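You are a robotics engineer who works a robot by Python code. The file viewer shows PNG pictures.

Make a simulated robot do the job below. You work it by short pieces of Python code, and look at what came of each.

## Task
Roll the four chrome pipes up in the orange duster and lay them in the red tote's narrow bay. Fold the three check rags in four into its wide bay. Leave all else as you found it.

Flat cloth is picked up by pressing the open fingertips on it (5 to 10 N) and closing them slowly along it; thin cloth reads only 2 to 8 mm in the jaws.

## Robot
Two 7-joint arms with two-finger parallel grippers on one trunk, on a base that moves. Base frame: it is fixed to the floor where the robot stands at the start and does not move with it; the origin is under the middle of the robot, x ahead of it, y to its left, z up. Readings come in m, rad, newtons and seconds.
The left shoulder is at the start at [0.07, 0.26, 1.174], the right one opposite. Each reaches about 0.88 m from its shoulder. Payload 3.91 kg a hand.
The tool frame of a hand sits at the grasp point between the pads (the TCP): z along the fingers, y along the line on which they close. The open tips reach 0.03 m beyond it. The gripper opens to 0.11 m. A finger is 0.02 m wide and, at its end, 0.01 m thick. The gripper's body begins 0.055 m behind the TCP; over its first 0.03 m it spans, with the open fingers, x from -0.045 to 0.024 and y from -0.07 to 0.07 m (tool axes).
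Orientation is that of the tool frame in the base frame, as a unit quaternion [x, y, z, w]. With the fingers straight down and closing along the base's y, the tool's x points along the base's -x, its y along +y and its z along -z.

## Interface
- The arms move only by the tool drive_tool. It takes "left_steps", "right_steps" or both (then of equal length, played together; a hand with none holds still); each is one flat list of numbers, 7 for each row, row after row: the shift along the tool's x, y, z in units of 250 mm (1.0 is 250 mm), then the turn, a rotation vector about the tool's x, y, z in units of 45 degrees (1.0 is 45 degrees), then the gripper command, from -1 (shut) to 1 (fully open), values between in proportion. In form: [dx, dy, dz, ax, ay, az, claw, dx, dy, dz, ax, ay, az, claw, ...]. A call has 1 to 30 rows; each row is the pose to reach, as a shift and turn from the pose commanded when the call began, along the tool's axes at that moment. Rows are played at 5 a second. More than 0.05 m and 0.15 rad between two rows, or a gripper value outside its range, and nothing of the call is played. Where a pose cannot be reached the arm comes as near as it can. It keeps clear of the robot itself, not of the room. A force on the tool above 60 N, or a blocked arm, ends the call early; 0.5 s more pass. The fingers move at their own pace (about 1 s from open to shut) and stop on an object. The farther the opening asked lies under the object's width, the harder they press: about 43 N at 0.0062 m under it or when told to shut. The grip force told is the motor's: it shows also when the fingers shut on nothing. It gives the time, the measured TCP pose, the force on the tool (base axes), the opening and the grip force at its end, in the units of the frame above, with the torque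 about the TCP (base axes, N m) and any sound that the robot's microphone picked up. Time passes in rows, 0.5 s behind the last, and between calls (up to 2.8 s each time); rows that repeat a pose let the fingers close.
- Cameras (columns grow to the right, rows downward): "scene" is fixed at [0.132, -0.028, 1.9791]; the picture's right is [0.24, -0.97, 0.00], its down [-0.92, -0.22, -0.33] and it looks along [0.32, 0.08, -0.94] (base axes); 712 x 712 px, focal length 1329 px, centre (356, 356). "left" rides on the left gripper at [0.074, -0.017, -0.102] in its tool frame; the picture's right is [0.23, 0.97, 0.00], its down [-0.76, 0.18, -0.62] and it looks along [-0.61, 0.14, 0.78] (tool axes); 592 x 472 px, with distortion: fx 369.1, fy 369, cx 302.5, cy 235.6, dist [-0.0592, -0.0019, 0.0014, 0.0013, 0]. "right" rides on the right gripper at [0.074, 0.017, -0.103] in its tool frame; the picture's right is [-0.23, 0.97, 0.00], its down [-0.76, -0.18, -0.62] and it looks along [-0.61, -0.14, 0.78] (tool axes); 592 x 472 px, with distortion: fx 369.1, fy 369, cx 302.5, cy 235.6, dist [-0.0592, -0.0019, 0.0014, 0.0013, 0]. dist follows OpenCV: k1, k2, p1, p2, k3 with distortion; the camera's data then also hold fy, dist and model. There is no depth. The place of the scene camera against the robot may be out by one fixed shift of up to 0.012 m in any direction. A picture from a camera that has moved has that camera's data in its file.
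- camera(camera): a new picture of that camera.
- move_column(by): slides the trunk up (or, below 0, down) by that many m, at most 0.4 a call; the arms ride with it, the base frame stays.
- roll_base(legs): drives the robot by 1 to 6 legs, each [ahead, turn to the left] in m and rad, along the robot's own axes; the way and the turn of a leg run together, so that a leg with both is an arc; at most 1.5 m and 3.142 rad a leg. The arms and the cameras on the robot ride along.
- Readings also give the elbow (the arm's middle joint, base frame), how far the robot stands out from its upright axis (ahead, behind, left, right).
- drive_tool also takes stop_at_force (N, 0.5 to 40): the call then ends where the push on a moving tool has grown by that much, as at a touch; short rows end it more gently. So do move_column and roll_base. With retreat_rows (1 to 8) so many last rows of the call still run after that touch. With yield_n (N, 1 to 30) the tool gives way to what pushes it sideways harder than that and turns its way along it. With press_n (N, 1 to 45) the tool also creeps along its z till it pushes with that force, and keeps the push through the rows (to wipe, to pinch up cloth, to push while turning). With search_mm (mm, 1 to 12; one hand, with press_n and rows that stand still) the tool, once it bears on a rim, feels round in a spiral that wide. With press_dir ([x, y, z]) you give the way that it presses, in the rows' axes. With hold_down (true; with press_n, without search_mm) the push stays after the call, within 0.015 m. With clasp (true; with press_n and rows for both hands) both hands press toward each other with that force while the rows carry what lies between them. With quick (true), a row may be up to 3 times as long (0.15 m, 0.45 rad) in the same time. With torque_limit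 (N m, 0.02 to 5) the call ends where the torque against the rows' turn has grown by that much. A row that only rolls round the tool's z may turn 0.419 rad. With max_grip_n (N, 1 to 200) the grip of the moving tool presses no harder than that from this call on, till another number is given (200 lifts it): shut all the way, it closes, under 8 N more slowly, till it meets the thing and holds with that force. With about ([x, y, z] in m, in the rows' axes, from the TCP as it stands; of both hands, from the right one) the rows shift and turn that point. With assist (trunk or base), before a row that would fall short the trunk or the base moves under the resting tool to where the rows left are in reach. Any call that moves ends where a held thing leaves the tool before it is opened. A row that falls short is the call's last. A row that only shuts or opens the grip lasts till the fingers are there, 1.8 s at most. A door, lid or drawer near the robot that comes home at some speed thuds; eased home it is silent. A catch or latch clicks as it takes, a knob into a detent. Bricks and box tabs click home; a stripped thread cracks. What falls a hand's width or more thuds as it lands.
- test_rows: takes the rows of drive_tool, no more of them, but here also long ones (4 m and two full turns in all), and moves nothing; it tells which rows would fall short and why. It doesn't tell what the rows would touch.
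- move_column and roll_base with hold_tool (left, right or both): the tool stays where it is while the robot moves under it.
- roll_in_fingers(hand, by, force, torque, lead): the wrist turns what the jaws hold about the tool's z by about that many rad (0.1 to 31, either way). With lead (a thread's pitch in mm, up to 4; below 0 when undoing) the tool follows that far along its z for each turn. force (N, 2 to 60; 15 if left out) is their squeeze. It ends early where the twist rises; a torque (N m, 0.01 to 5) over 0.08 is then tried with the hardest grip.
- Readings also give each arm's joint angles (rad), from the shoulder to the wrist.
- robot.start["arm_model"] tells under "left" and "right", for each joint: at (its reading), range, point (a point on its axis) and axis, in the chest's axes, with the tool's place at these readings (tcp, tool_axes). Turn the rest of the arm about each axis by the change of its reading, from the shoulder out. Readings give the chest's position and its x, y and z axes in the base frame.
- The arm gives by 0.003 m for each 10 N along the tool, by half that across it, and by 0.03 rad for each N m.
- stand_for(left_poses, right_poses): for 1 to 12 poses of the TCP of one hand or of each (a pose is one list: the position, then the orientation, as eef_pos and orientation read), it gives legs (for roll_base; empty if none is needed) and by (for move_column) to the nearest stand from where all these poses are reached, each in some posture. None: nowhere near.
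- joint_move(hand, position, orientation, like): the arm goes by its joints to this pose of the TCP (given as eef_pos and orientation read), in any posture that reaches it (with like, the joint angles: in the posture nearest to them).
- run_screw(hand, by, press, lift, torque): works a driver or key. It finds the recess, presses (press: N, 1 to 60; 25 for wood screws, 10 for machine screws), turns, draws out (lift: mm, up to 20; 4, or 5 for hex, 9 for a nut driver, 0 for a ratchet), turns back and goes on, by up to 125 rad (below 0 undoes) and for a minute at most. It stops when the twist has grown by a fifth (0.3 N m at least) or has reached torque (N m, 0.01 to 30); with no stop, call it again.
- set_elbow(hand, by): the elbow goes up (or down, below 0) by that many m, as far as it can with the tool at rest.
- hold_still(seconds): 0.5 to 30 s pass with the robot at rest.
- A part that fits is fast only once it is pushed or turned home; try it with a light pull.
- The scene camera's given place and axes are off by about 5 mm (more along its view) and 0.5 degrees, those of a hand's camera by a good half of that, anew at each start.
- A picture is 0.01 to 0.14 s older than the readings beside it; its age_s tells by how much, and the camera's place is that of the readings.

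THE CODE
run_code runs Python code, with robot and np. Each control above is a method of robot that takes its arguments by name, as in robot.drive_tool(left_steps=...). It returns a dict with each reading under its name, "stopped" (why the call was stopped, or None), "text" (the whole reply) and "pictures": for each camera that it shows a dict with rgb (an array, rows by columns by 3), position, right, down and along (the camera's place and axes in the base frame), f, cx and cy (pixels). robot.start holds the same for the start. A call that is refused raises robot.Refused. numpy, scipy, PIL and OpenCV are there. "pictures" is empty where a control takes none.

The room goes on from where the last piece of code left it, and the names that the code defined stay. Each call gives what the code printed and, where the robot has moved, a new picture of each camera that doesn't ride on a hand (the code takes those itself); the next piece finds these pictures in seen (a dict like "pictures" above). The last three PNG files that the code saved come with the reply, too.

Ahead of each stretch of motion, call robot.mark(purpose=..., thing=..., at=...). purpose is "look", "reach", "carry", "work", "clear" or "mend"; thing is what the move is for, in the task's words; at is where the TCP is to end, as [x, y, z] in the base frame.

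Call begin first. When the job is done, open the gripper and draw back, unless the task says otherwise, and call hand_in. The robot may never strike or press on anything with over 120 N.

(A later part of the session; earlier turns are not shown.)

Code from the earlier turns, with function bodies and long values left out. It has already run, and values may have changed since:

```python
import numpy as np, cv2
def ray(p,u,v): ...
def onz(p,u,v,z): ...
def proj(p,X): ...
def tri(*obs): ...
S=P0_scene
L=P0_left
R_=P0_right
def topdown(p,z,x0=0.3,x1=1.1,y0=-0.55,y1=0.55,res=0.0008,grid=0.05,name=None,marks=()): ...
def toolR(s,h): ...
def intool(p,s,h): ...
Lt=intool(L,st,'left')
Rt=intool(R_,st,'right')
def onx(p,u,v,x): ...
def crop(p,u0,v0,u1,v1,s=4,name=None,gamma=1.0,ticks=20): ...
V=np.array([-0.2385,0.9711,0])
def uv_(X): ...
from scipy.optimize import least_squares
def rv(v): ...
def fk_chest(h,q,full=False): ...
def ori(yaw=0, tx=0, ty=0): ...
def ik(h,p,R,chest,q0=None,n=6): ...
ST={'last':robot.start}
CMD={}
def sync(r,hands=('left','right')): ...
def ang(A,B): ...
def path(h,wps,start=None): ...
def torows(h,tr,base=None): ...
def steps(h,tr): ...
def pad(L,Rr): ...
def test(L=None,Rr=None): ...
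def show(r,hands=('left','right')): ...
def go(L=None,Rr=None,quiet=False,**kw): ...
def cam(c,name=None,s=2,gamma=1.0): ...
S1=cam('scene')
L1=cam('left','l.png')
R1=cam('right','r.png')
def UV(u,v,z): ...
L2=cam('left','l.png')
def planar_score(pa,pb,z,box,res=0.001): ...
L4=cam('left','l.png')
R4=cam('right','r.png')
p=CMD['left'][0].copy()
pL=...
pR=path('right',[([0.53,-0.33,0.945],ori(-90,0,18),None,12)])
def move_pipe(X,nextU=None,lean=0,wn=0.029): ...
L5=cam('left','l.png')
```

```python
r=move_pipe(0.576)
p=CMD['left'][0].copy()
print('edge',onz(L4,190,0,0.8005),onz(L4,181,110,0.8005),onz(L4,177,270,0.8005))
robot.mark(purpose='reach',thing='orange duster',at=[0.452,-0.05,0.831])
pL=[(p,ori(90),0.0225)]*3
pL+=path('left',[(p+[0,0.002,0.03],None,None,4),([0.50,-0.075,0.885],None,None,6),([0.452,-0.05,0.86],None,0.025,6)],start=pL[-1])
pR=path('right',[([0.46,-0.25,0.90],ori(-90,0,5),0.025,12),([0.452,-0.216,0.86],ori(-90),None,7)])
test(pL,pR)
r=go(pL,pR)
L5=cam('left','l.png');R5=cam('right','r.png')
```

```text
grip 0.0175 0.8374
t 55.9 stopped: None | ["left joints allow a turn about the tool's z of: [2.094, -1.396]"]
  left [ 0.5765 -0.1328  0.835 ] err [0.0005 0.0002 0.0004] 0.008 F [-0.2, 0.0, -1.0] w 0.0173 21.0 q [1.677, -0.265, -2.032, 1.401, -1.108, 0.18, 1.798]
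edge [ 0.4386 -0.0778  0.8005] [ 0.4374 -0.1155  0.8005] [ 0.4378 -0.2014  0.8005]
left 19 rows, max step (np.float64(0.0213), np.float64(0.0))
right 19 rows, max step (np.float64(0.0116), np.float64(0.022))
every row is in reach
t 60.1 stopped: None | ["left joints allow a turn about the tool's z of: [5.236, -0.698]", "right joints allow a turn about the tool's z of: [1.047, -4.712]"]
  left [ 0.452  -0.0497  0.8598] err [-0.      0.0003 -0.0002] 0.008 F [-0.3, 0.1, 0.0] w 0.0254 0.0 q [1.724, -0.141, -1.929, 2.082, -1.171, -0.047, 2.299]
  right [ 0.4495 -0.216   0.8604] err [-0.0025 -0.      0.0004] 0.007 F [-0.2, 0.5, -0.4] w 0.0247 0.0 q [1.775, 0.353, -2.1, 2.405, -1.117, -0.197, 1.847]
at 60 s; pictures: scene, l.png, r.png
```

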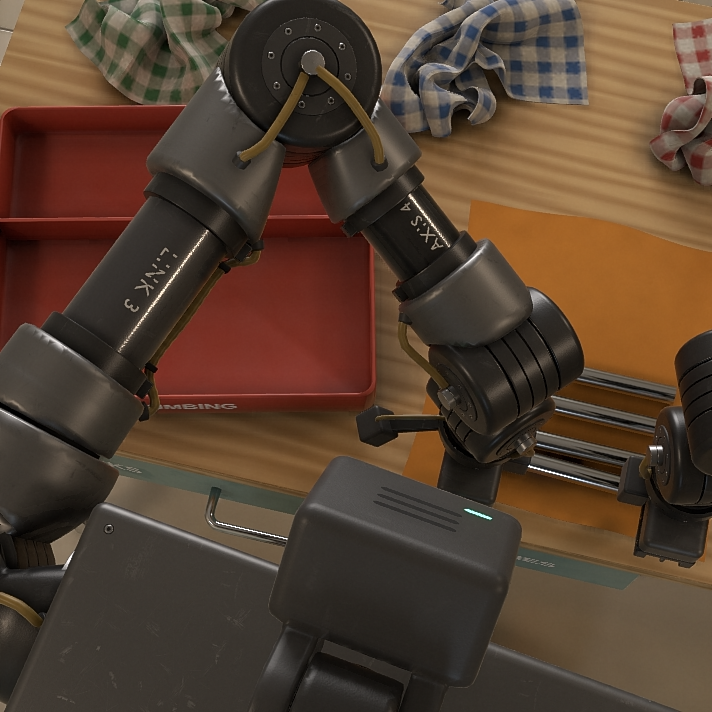

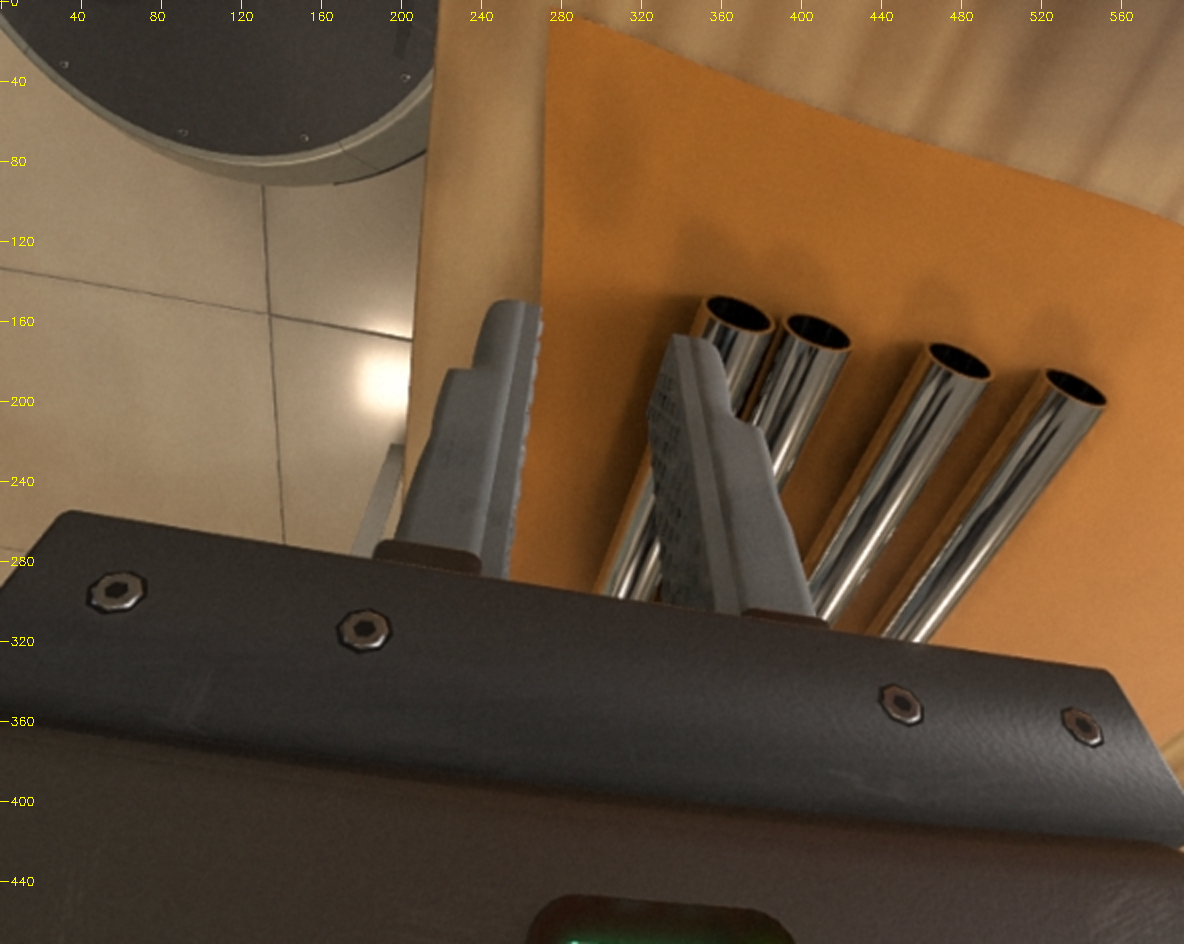

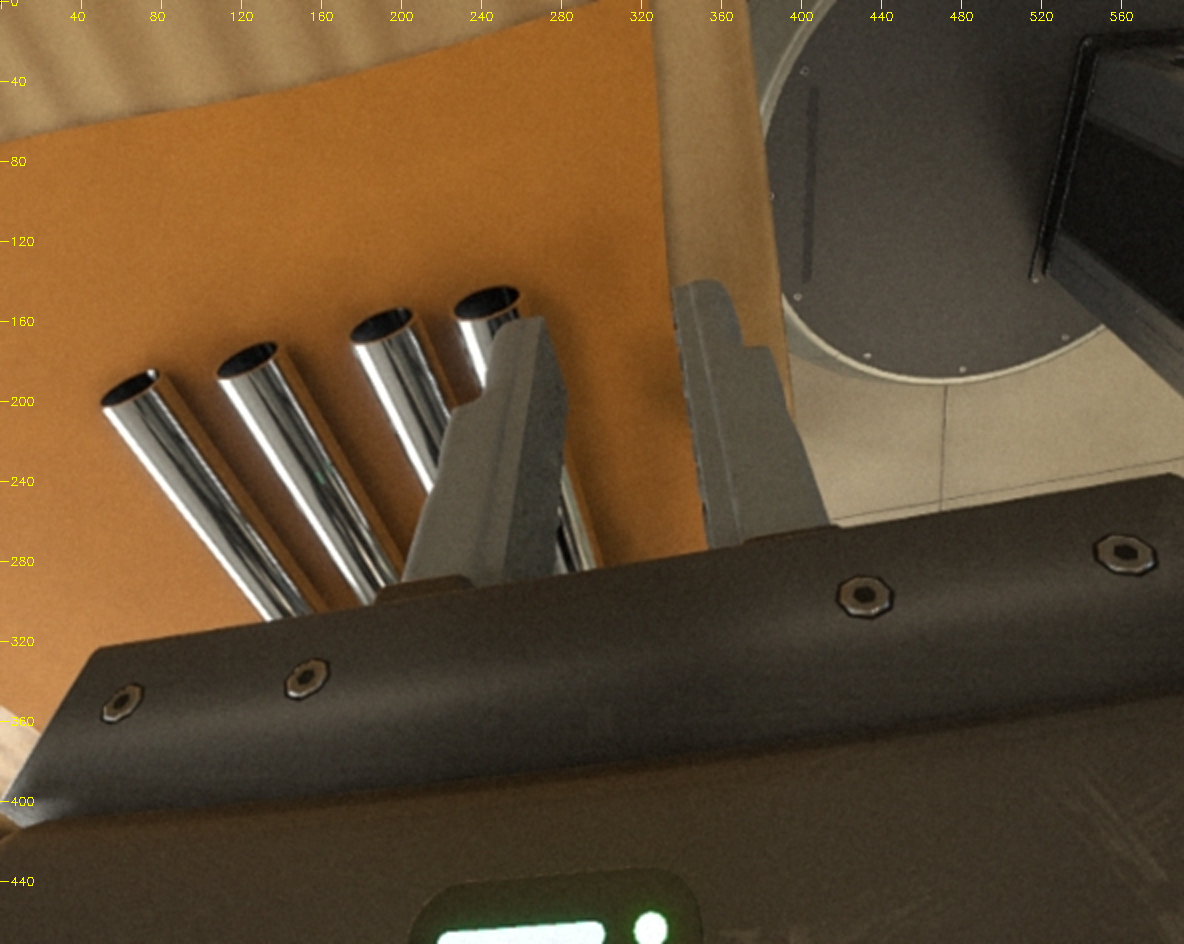

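```python
ZC=0.8005
def corr(p,d):
    # d: shift (3) and turn (3) in the camera's own axes
    q=dict(p);B=np.stack([p['right'],p['down'],p['along']],1).astype(float)
    q['position']=np.array(p['position'])+B@d[:3];B2=B@rv(d[3:6])
    q['right'],q['down'],q['along']=B2.T
    return q
fing={'L':(Lt,[((162.5,131),(0.01,-0.055,0.03)),((432.5,188),(0.01,0.055,0.03)),((163,174),(-0.01,-0.055,0.03)),((414,222),(-0.01,0.055,0.03))]),
      'R':(Rt,[((173.5,180),(0.01,-0.055,0.03)),((447.5,121),(0.01,0.055,0.03)),((192,215),(-0.01,-0.055,0.03)),((447.5,165),(-0.01,0.055,0.03))])}
pts=[(ZC,[('S',S,398,489.5),('R',R_,495,114)]),
     (ZC,[('S',S1,704,559),('R',R1,171.5,66.5),('R',R4,417.5,166)]),
     (ZC+.002,[('S',S,257,71),('L',L1,280.5,231.5)]),
     (0.8093,[('S',S,464.5,445.5),('L',L5,368,157)]),
     (0.8093,[('S',S,658.5,493.5),('R',R5,242,151)]),
     (0.8093,[('S',S,477.5,383.5),('L',L5,479,180)]),
     (0.8128,[('S',S,280,258.5),('L',L,74.5,152),('L',L2,418,268)]),
     (0.8128,[('S',S,90,259.5),('L',L,329.5,143)]),
     (0.8128,[('S',S,279,332.5),('L',L,30,40),('L',L2,321,253)]),
     (0.8128,[('S',S,86,333.5),('L',L,332,24)])]
def res(x):
    D={'S':x[:6],'L':x[6:12],'R':x[12:18]};out=[]
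    fz,fx=x[18],x[19]
    for k,(p,ob) in fing.items():
        for uv,X in ob:
            X=np.array(X)+[np.sign(X[0])*fx,0,fz]
            out+=list((proj(corr(p,D[k]),X)[0]-uv)/1.5)
    for i,(z,ob) in enumerate(pts):
        X=np.r_[x[20+2*i:22+2*i],z]
        for k,p,u,v in ob: out+=list((proj(corr(p,D[k]),X)[0]-[u,v])/(1.0 if k=='S' else 2.0))
    out+=list(x[:3]/0.008)+list(x[3:6]/0.008)+list(x[6:9]/0.003)+list(x[9:12]/0.005)+list(x[12:15]/0.003)+list(x[15:18]/0.005)+[fz/0.001,fx/0.001]
    return np.array(out)
x0=np.r_[np.zeros(20),np.concatenate([onz(*ob[0][1:],z)[:2] for z,ob in pts])]
s=least_squares(res,x0);CAL={'scene':s.x[:6],'left':s.x[6:12],'right':s.x[12:18]}
print(CAL,s.x[18:20],np.abs(s.fun).max().round(2),np.sqrt((s.fun**2).mean()).round(2));print(s.x[20:].reshape(-1,2))
def cam(c,name=None,s=2,gamma=1.0):
    p=corr(robot.camera(camera=c)['pictures'][c],CAL[c])
    if name: crop(p,0,0,p['rgb'].shape[1],p['rgb'].shape[0],s=s,name=name,gamma=gamma,ticks=40)
    return p
Lc=corr(L5,CAL['left']);Rc=corr(R5,CAL['right']);Sc=corr(S,CAL['scene'])
print('edge L',[onz(Lc,*q,ZC)[:2] for q in[(273,10),(271,100),(270,150),(262,230)]])
print('edge R',[onz(Rc,*q,ZC)[:2] for q in[(326,10),(332,100),(337,160),(346,220)]])
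print('pipes L',[onz(Lc,*q,0.8093)[:2] for q in[(368,157),(409,166),(479,180),(537,194)]])
print('pipes R',[onz(Rc,*q,0.8093)[:2] for q in[(242,151),(190,163),(123,180),(64,194)]])
print('far',onz(Sc,472,200,ZC),onz(Sc,600,219,ZC),onz(Sc,711,251,ZC),onz(corr(R4,CAL['right']),31,121,ZC))
import shutil;print(shutil.which('gcc'),shutil.which('cc'))
```

```text
{'scene': array([ 0.0009, -0.0032,  0.0018,  0.0041, -0.0026,  0.0001]), 'left': array([-0.0006, -0.0003, -0.0016, -0.0005,  0.0051,  0.0075]), 'right': array([-0.003 ,  0.003 ,  0.0012, -0.0009, -0.001 ,  0.0001])} [-0.0006 -0.0006] 1.59 0.55
[[ 0.4289  0.0077]
 [ 0.4319 -0.2721]
 [ 0.8194  0.248 ]
 [ 0.4814 -0.0416]
 [ 0.4792 -0.2209]
 [ 0.5406 -0.0408]
 [ 0.6191  0.1689]
 [ 0.575   0.3454]
 [ 0.5464  0.1502]
 [ 0.5021  0.3263]]
edge L [array([0.4279, 0.0059]), array([ 0.4337, -0.0288]), array([ 0.4376, -0.0524]), array([ 0.442 , -0.1009])]
edge R [array([ 0.4318, -0.2665]), array([ 0.4358, -0.2313]), array([ 0.4385, -0.202 ]), array([ 0.4398, -0.1652])]
pipes L [array([ 0.4817, -0.0414]), array([ 0.502 , -0.0413]), array([ 0.5385, -0.0402]), array([ 0.572 , -0.0403])]
pipes R [array([ 0.4796, -0.2206]), array([ 0.5052, -0.2204]), array([ 0.541 , -0.2195]), array([ 0.5752, -0.2195])]
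far [0.73   0.0041 0.8005] [ 0.7397 -0.1217  0.8005] [ 0.7316 -0.2322  0.8005] [ 0.7316 -0.2758  0.8005]
None None
at 60 s; pictures: none, as the robot has not moved
```

```python
sync(ST['last'])
RL,RR=ori(90),ori(-90)
yl,yr=-0.05,-0.216
pL=path('left',[([0.4485,yl,0.838],RL,0.025,4),([0.455,yl,0.832],RL,0.025,4)])
pR=path('right',[([0.448,yr,0.838],RR,0.025,4),([0.455,yr,0.832],RR,0.025,4)])
r=go(pL,pR)
robot.mark(purpose='work',thing='orange duster',at=[0.466,yl,0.83])
def pinch_rows(h,d,ws,nstill=4):
    p,R,w0=CMD[h];d=np.array(d,float)
    return [(p,R,w0)]*nstill+[(p+d*(w0-max(w,0.003))/2,R,w) for w in ws]
ws=[0.021,0.017,0.013,0.009,0.005,0.0,0.0,0.0]
r=go(pinch_rows('left',[1,0,0],ws),pinch_rows('right',[1,0,0],ws),press_n=7,max_grip_n=25)
L6=cam('left','l.png');R6=cam('right','r.png')
```

```text
t 62.1 stopped: None | ["left joints allow a turn about the tool's z of: [5.236, -0.698]", "right joints allow a turn about the tool's z of: [1.222, -4.712]"]
  left [ 0.4546 -0.0499  0.8321] err [-0.0004  0.0001  0.0001] 0.005 F [-0.3, 0.0, 0.1] w 0.0254 0.0 q [1.662, -0.148, -1.977, 2.035, -1.157, -0.101, 2.246]
  right [ 0.455  -0.2159  0.8325] err [0.     0.0001 0.0005] 0.003 F [-0.2, 0.5, -0.3] w 0.0247 0.1 q [1.709, 0.346, -2.136, 2.335, -1.096, -0.248, 1.785]
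t 64.8 stopped: None | ["left joints allow a turn about the tool's z of: [5.236, -0.873]", "right joints allow a turn about the tool's z of: [1.222, -4.712]"]
  left [ 0.4642 -0.0502  0.8313] err [-0.0018 -0.0002 -0.0007] 0.006 F [-2.4, 0.2, 8.7] w 0.0 1.4 q [1.658, -0.127, -1.979, 2.005, -1.148, -0.091, 2.196]
  right [ 0.4643 -0.2155  0.8313] err [-0.0017  0.0005 -0.0007] 0.003 F [-1.2, 0.6, 4.3] w 0.0004 1.7 q [1.705, 0.353, -2.131, 2.295, -1.094, -0.225, 1.742]
at 65 s; pictures: scene, l.png, r.png
```

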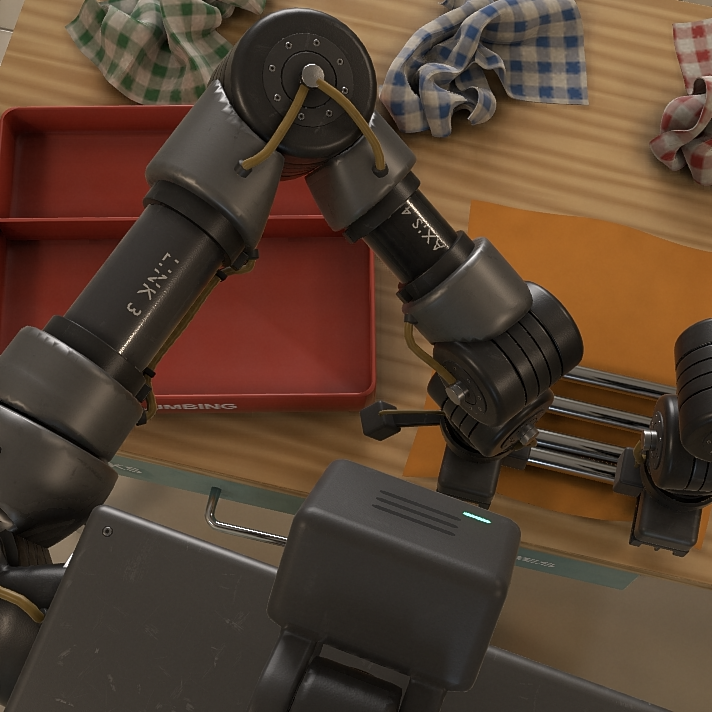

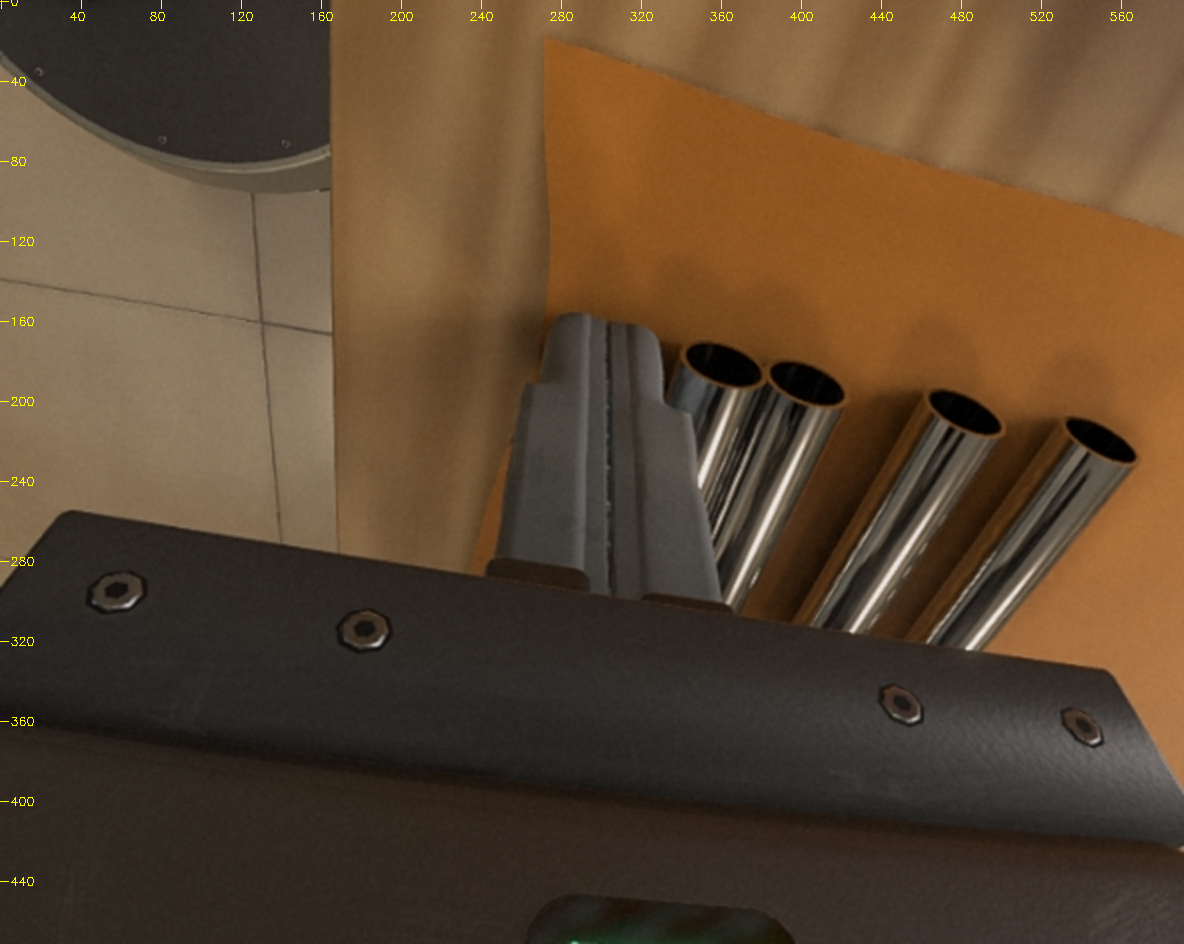

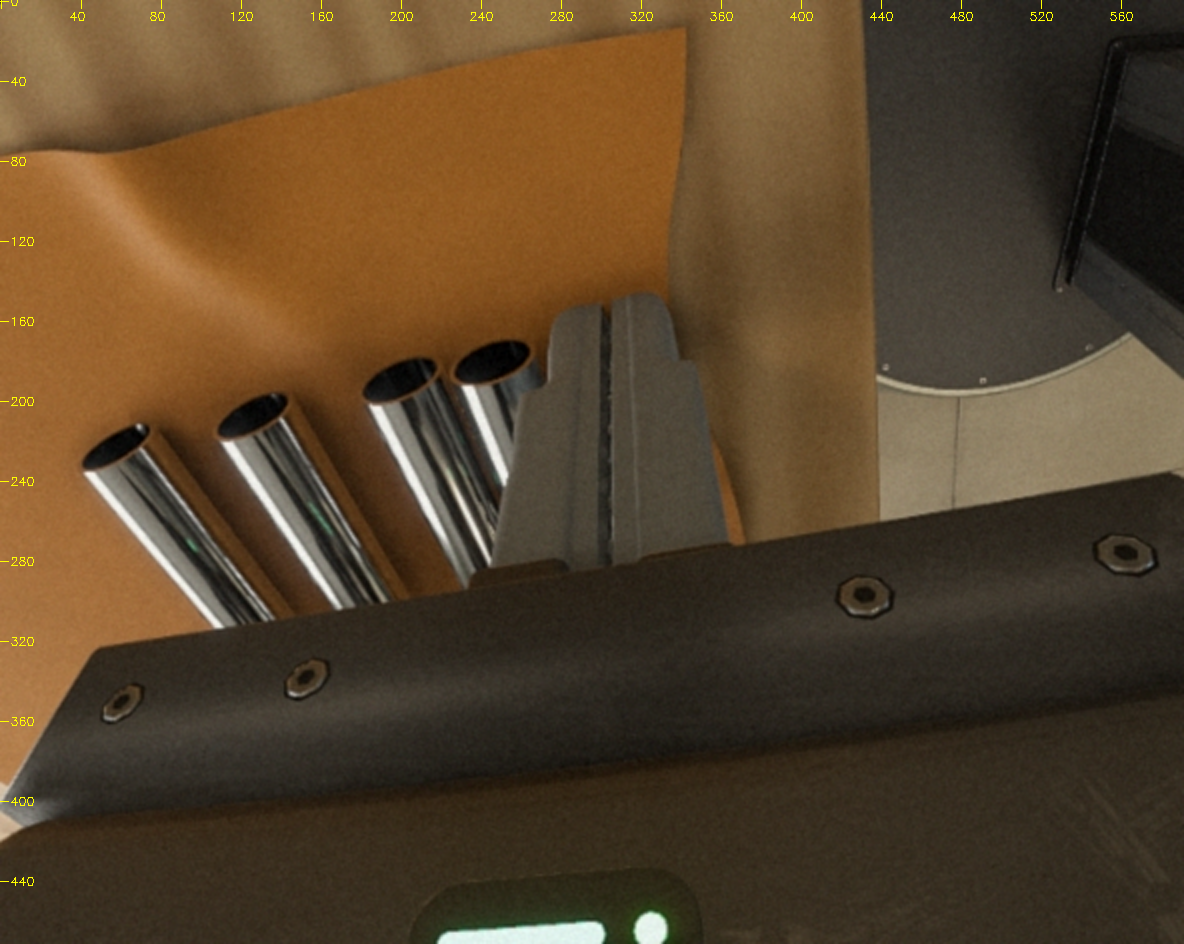

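```python
print(r['text'][-300:])
topdown(L6,0.801,x0=0.39,x1=0.65,y0=-0.2,y1=0.06,res=0.0003,grid=0.02,name='a.png')
topdown(R6,0.801,x0=0.39,x1=0.65,y0=-0.32,y1=-0.06,res=0.0003,grid=0.02,name='b.png')
Sx=cam('scene');topdown(Sx,0.801,x0=0.39,x1=0.78,y0=-0.32,y1=0.06,res=0.0004,grid=0.02,name='c.png')
print('pipes L',[onz(L6,*q,0.8095)[:2] for q in[(360,182),(402,192),(481,206),(549,220)]])
print('pipes R',[onz(R6,*q,0.8095)[:2] for q in[(245,181),(199,190),(126,208),(57,223)]])
```

```text
bout the tool's z of: [1.222, -4.712]
trunk travel left (down, up): [-0.685, 0.255]
robot x, y, heading: [0.1183, -0.0029, -0.098]
stands out: [0.51, 0.28, 0.32, 0.44]
chest position: [0.1194, -0.0059, 1.1747]
chest axes: [[0.9945, -0.1049, 0.0012], [0.1049, 0.9945, -0.0001], [-0.0012, 0.0003, 1.0]]
pipes L [array([ 0.4855, -0.0407]), array([ 0.5034, -0.0413]), array([ 0.5382, -0.0402]), array([ 0.5716, -0.04  ])]
pipes R [array([ 0.4887, -0.2205]), array([ 0.5077, -0.2208]), array([ 0.5408, -0.2199]), array([ 0.5749, -0.22  ])]
at 65 s; pictures: a.png, b.png, c.png
```

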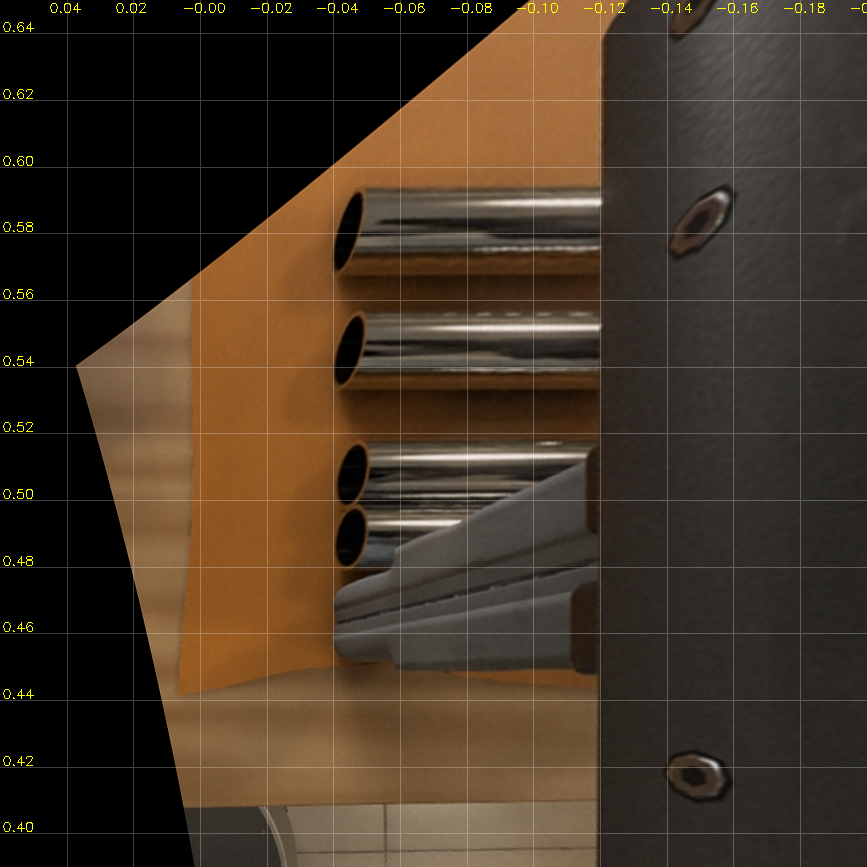

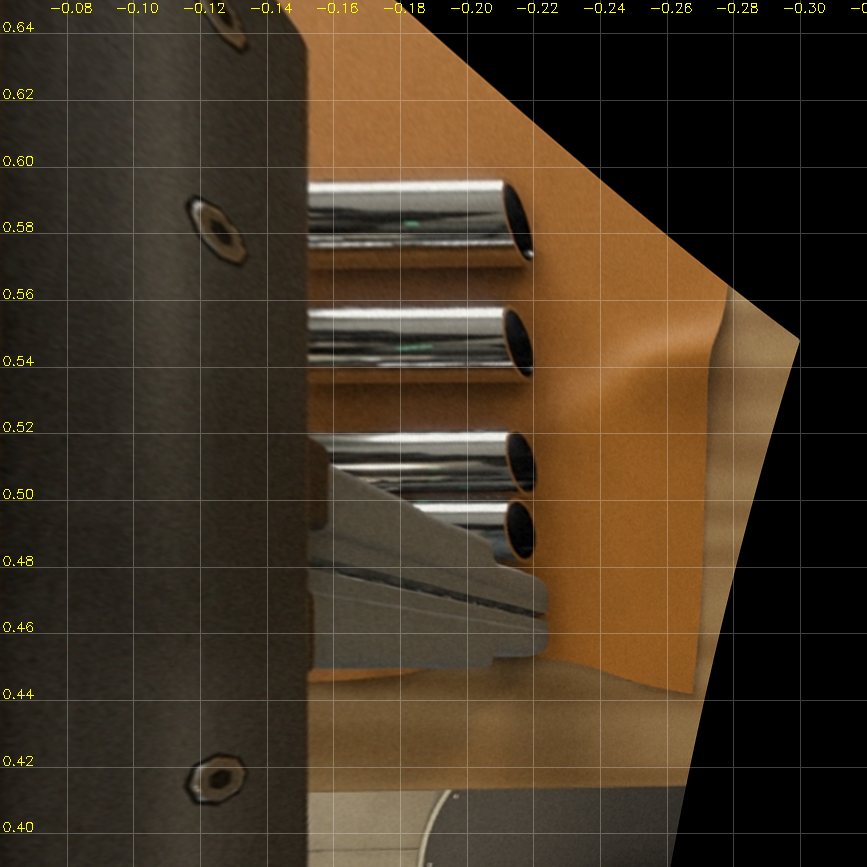

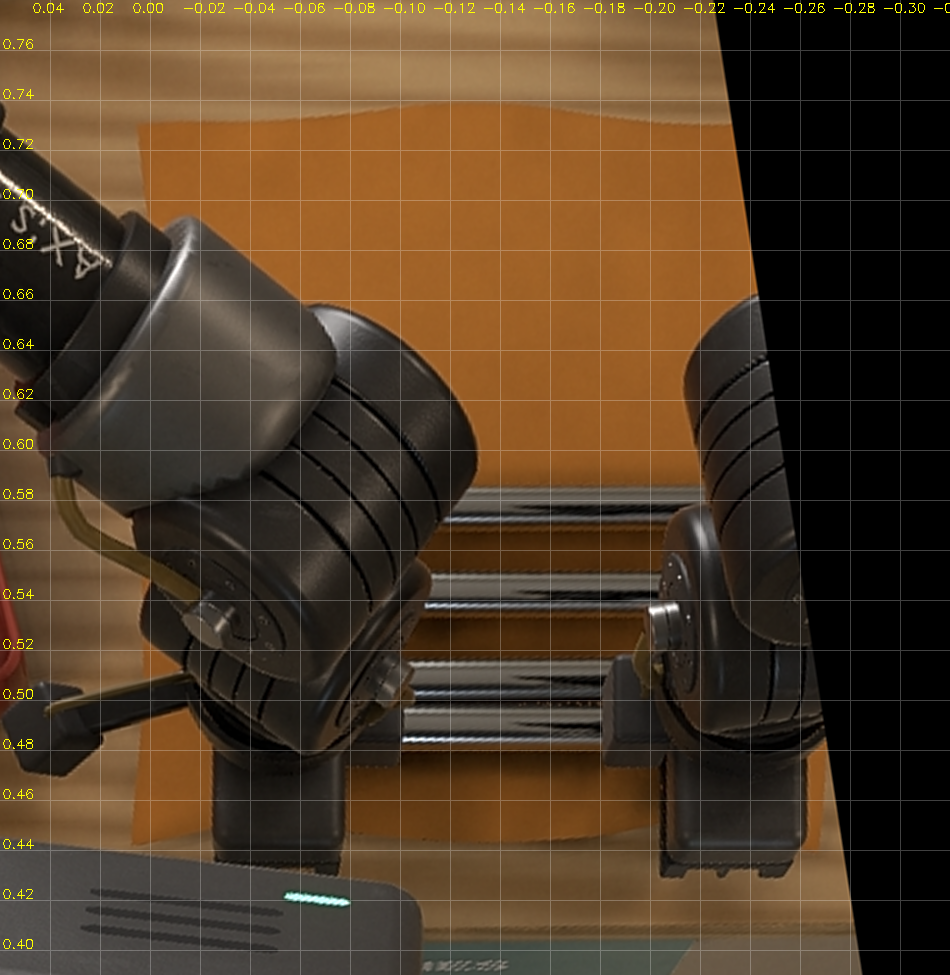

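```python
robot.mark(purpose='mend',thing='orange duster',at=[0.478,yl,0.836])
def two(f): return f('left',yl,RL),f('right',yr,RR)
pL,pR=two(lambda h,y,R:path(h,[([0.4645,y,0.8365],R,0.0,2),([0.478,y,0.8365],R,0.06,9)]))
r=go(pL,pR)
L6=cam('left','l.png');R6=cam('right','r.png')
Sx=cam('scene');topdown(Sx,0.801,x0=0.39,x1=0.78,y0=-0.32,y1=0.06,res=0.0004,grid=0.02,name='c.png')
```

```text
t 67.5 stopped: None | ["left joints allow a turn about the tool's z of: [5.236, -0.873]", "right joints allow a turn about the tool's z of: [1.222, -4.712]"]
  left [ 0.4794 -0.05    0.8342] err [ 0.0014  0.     -0.0023] 0.005 F [-0.8, 0.0, -0.2] w 0.0599 0.1 q [1.669, -0.113, -1.977, 1.977, -1.154, -0.073, 2.164]
  right [ 0.4795 -0.2163  0.8342] err [ 0.0015 -0.0003 -0.0023] 0.006 F [-0.5, -0.1, -0.6] w 0.0599 0.0 q [1.716, 0.365, -2.119, 2.255, -1.094, -0.195, 1.705]
at 68 s; pictures: scene, l.png, r.png, c.png
```

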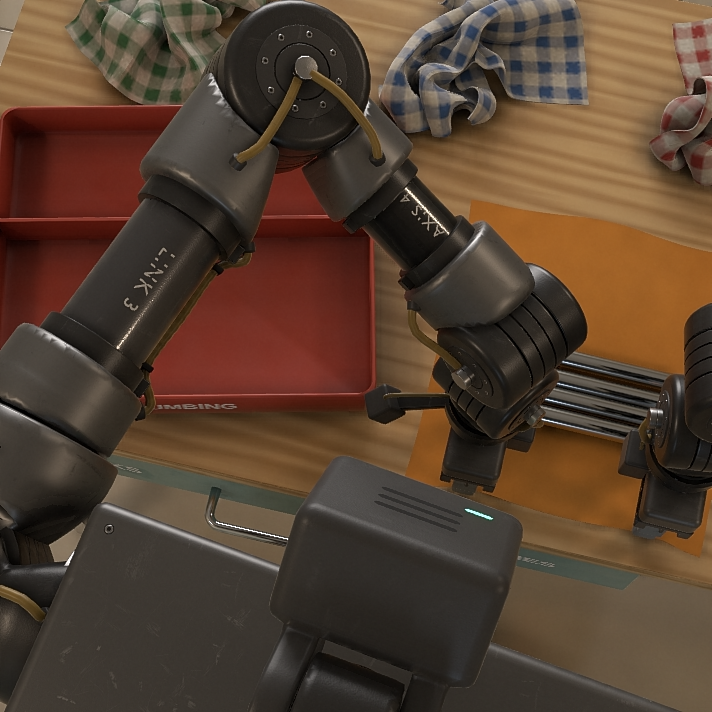

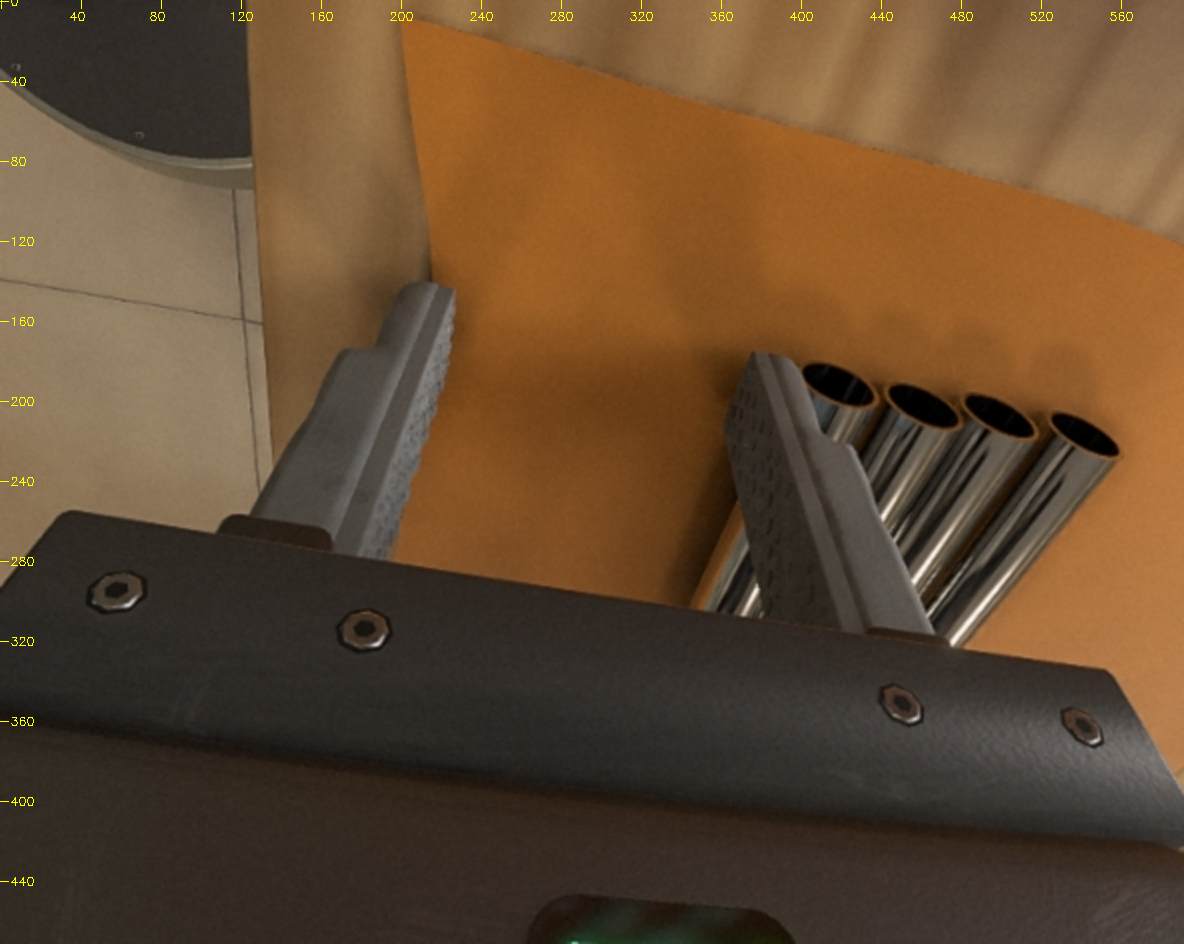

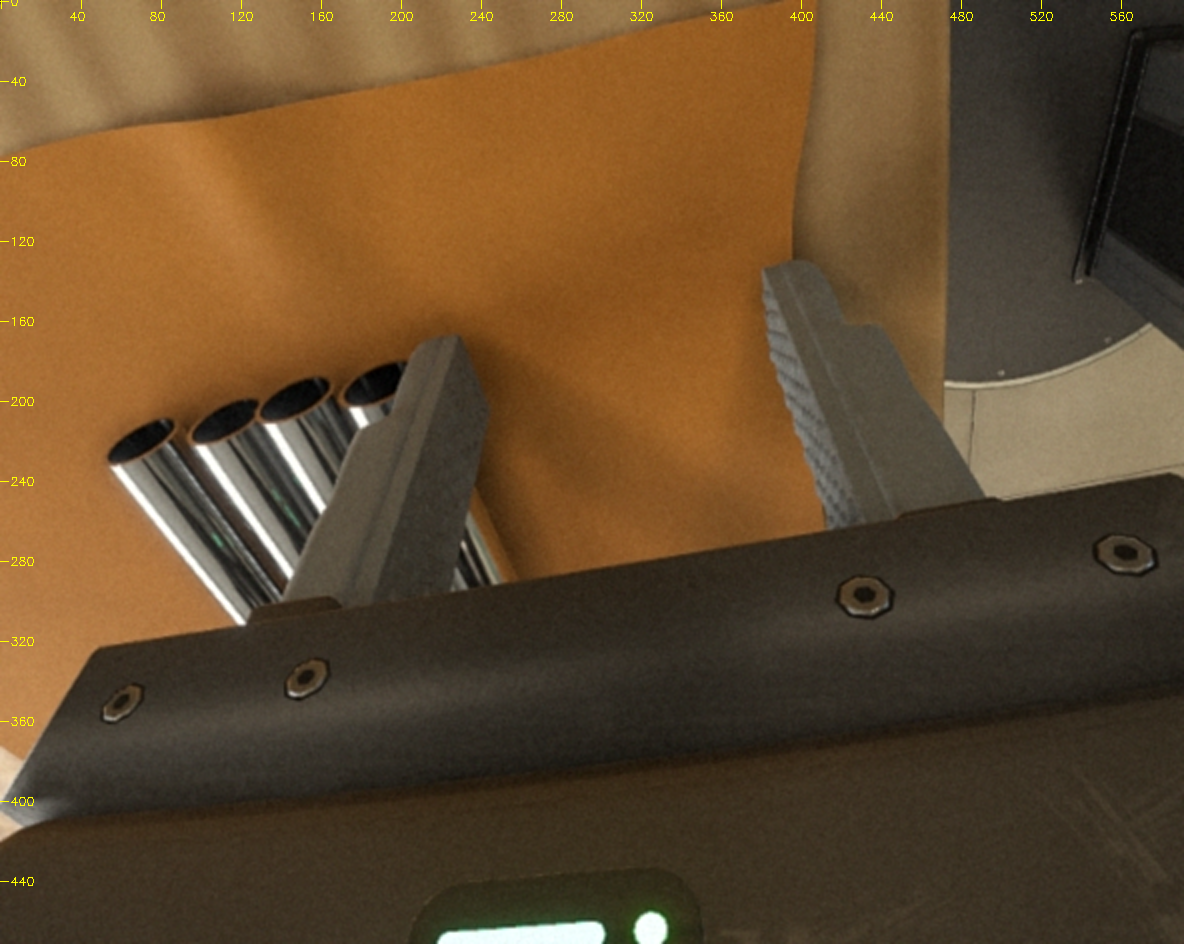

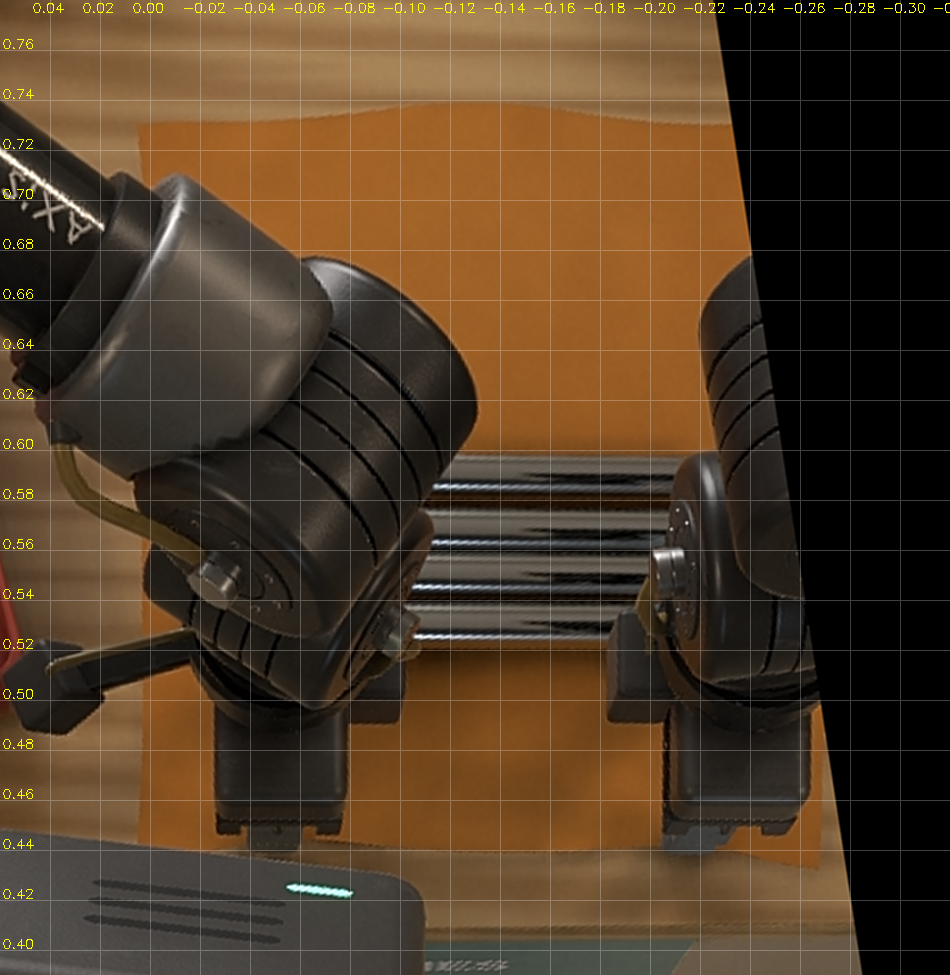

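```python
sync(r)
robot.mark(purpose='work',thing='orange duster',at=[0.508,yl,0.831])
ws=list(np.arange(0.055,0.004,-0.005))+[0.0,0.0,0.0]
r=go(pinch_rows('left',[1,0,0],ws,5),pinch_rows('right',[1,0,0],ws,5),press_n=7)
L6=cam('left','l.png');R6=cam('right','r.png')
```

```text
t 72.1 stopped: None | ["left joints allow a turn about the tool's z of: [5.236, -0.873]", "right joints allow a turn about the tool's z of: [1.396, -4.538]"]
  left [ 0.507  -0.0506  0.8319] err [-0.0009 -0.0006 -0.0023] 0.01 F [-1.1, -1.1, 7.5] w 0.0023 26.1 q [1.663, -0.079, -1.986, 1.897, -1.14, -0.049, 2.058]
  right [ 0.5063 -0.2155  0.8313] err [-0.0017  0.0008 -0.0029] 0.006 F [-2.6, 1.2, 7.1] w 0.0022 25.5 q [1.707, 0.368, -2.107, 2.15, -1.091, -0.15, 1.606]
at 72 s; pictures: scene, l.png, r.png
```

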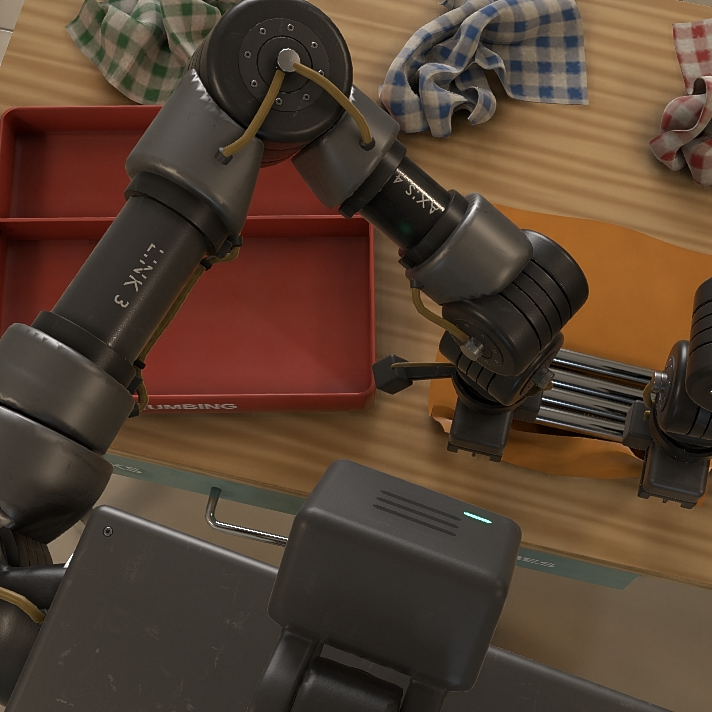

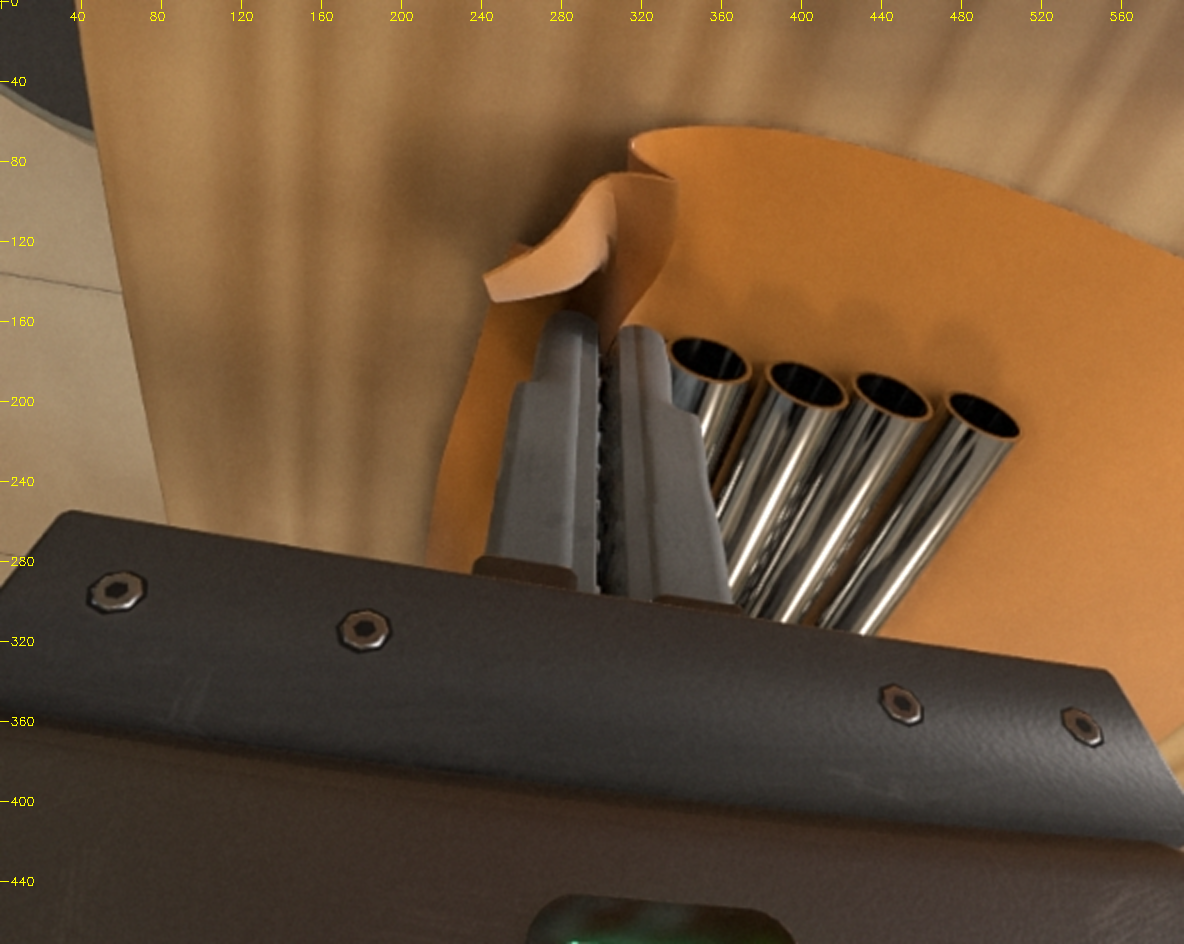

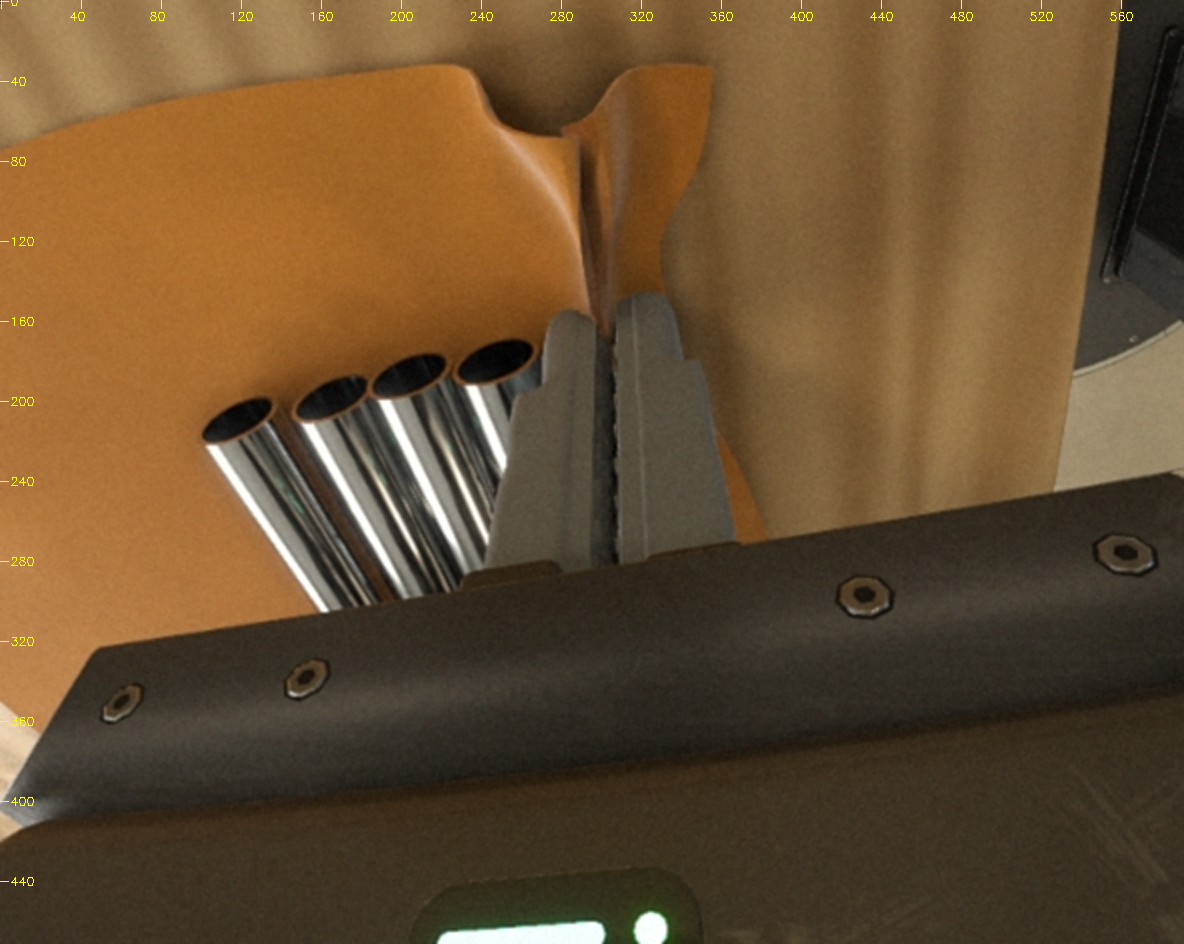

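```python
TIP=0.03
def tip(h): p,R,w=CMD[h];return p+TIP*R[:,2]
def tpath(h,wps,start=None):
    p,R,w=start or CMD[h]
    tr=path(h,wps,start=(p+TIP*R[:,2],R,w))
    return [(a-TIP*B[:,2],B,c) for a,B,c in tr]
for h in('left','right'): CMD[h][0][2]-=0.002;CMD[h][2]=0.0
YAW={'left':90,'right':-90}
robot.mark(purpose='work',thing='orange duster',at=[0.592,yl,0.856])
pL,pR=two(lambda h,y,R:tpath(h,[([0.512,y,0.818],R,0,5),([0.535,y,0.838],ori(YAW[h],-10),0,6),([0.575,y,0.832],ori(YAW[h],-35),0,9)]))
test(pL,pR)
r=go(pL,pR)
L6=cam('left','l.png');R6=cam('right','r.png')
```

```text
left 20 rows, max step (np.float64(0.0073), np.float64(0.061))
right 20 rows, max step (np.float64(0.0073), np.float64(0.061))
every row is in reach
t 76.5 stopped: None | ["left joints allow a turn about the tool's z of: [4.712, -0.698]", "right joints allow a turn about the tool's z of: [2.094, -4.014]"]
  left [ 0.5937 -0.0495  0.8553] err [ 0.0015  0.0005 -0.0013] 0.009 F [-0.5, -0.7, 0.1] w 0.002 24.8 q [1.639, -0.182, -2.196, 1.035, -1.222, 0.965, 1.279]
  right [ 0.5939 -0.2169  0.8556] err [ 0.0017 -0.0009 -0.001 ] 0.006 F [-0.4, 1.3, -0.8] w 0.0022 26.7 q [1.689, 0.045, -2.316, 1.182, -1.321, 0.897, 0.862]
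at 77 s; pictures: scene, l.png, r.png
```

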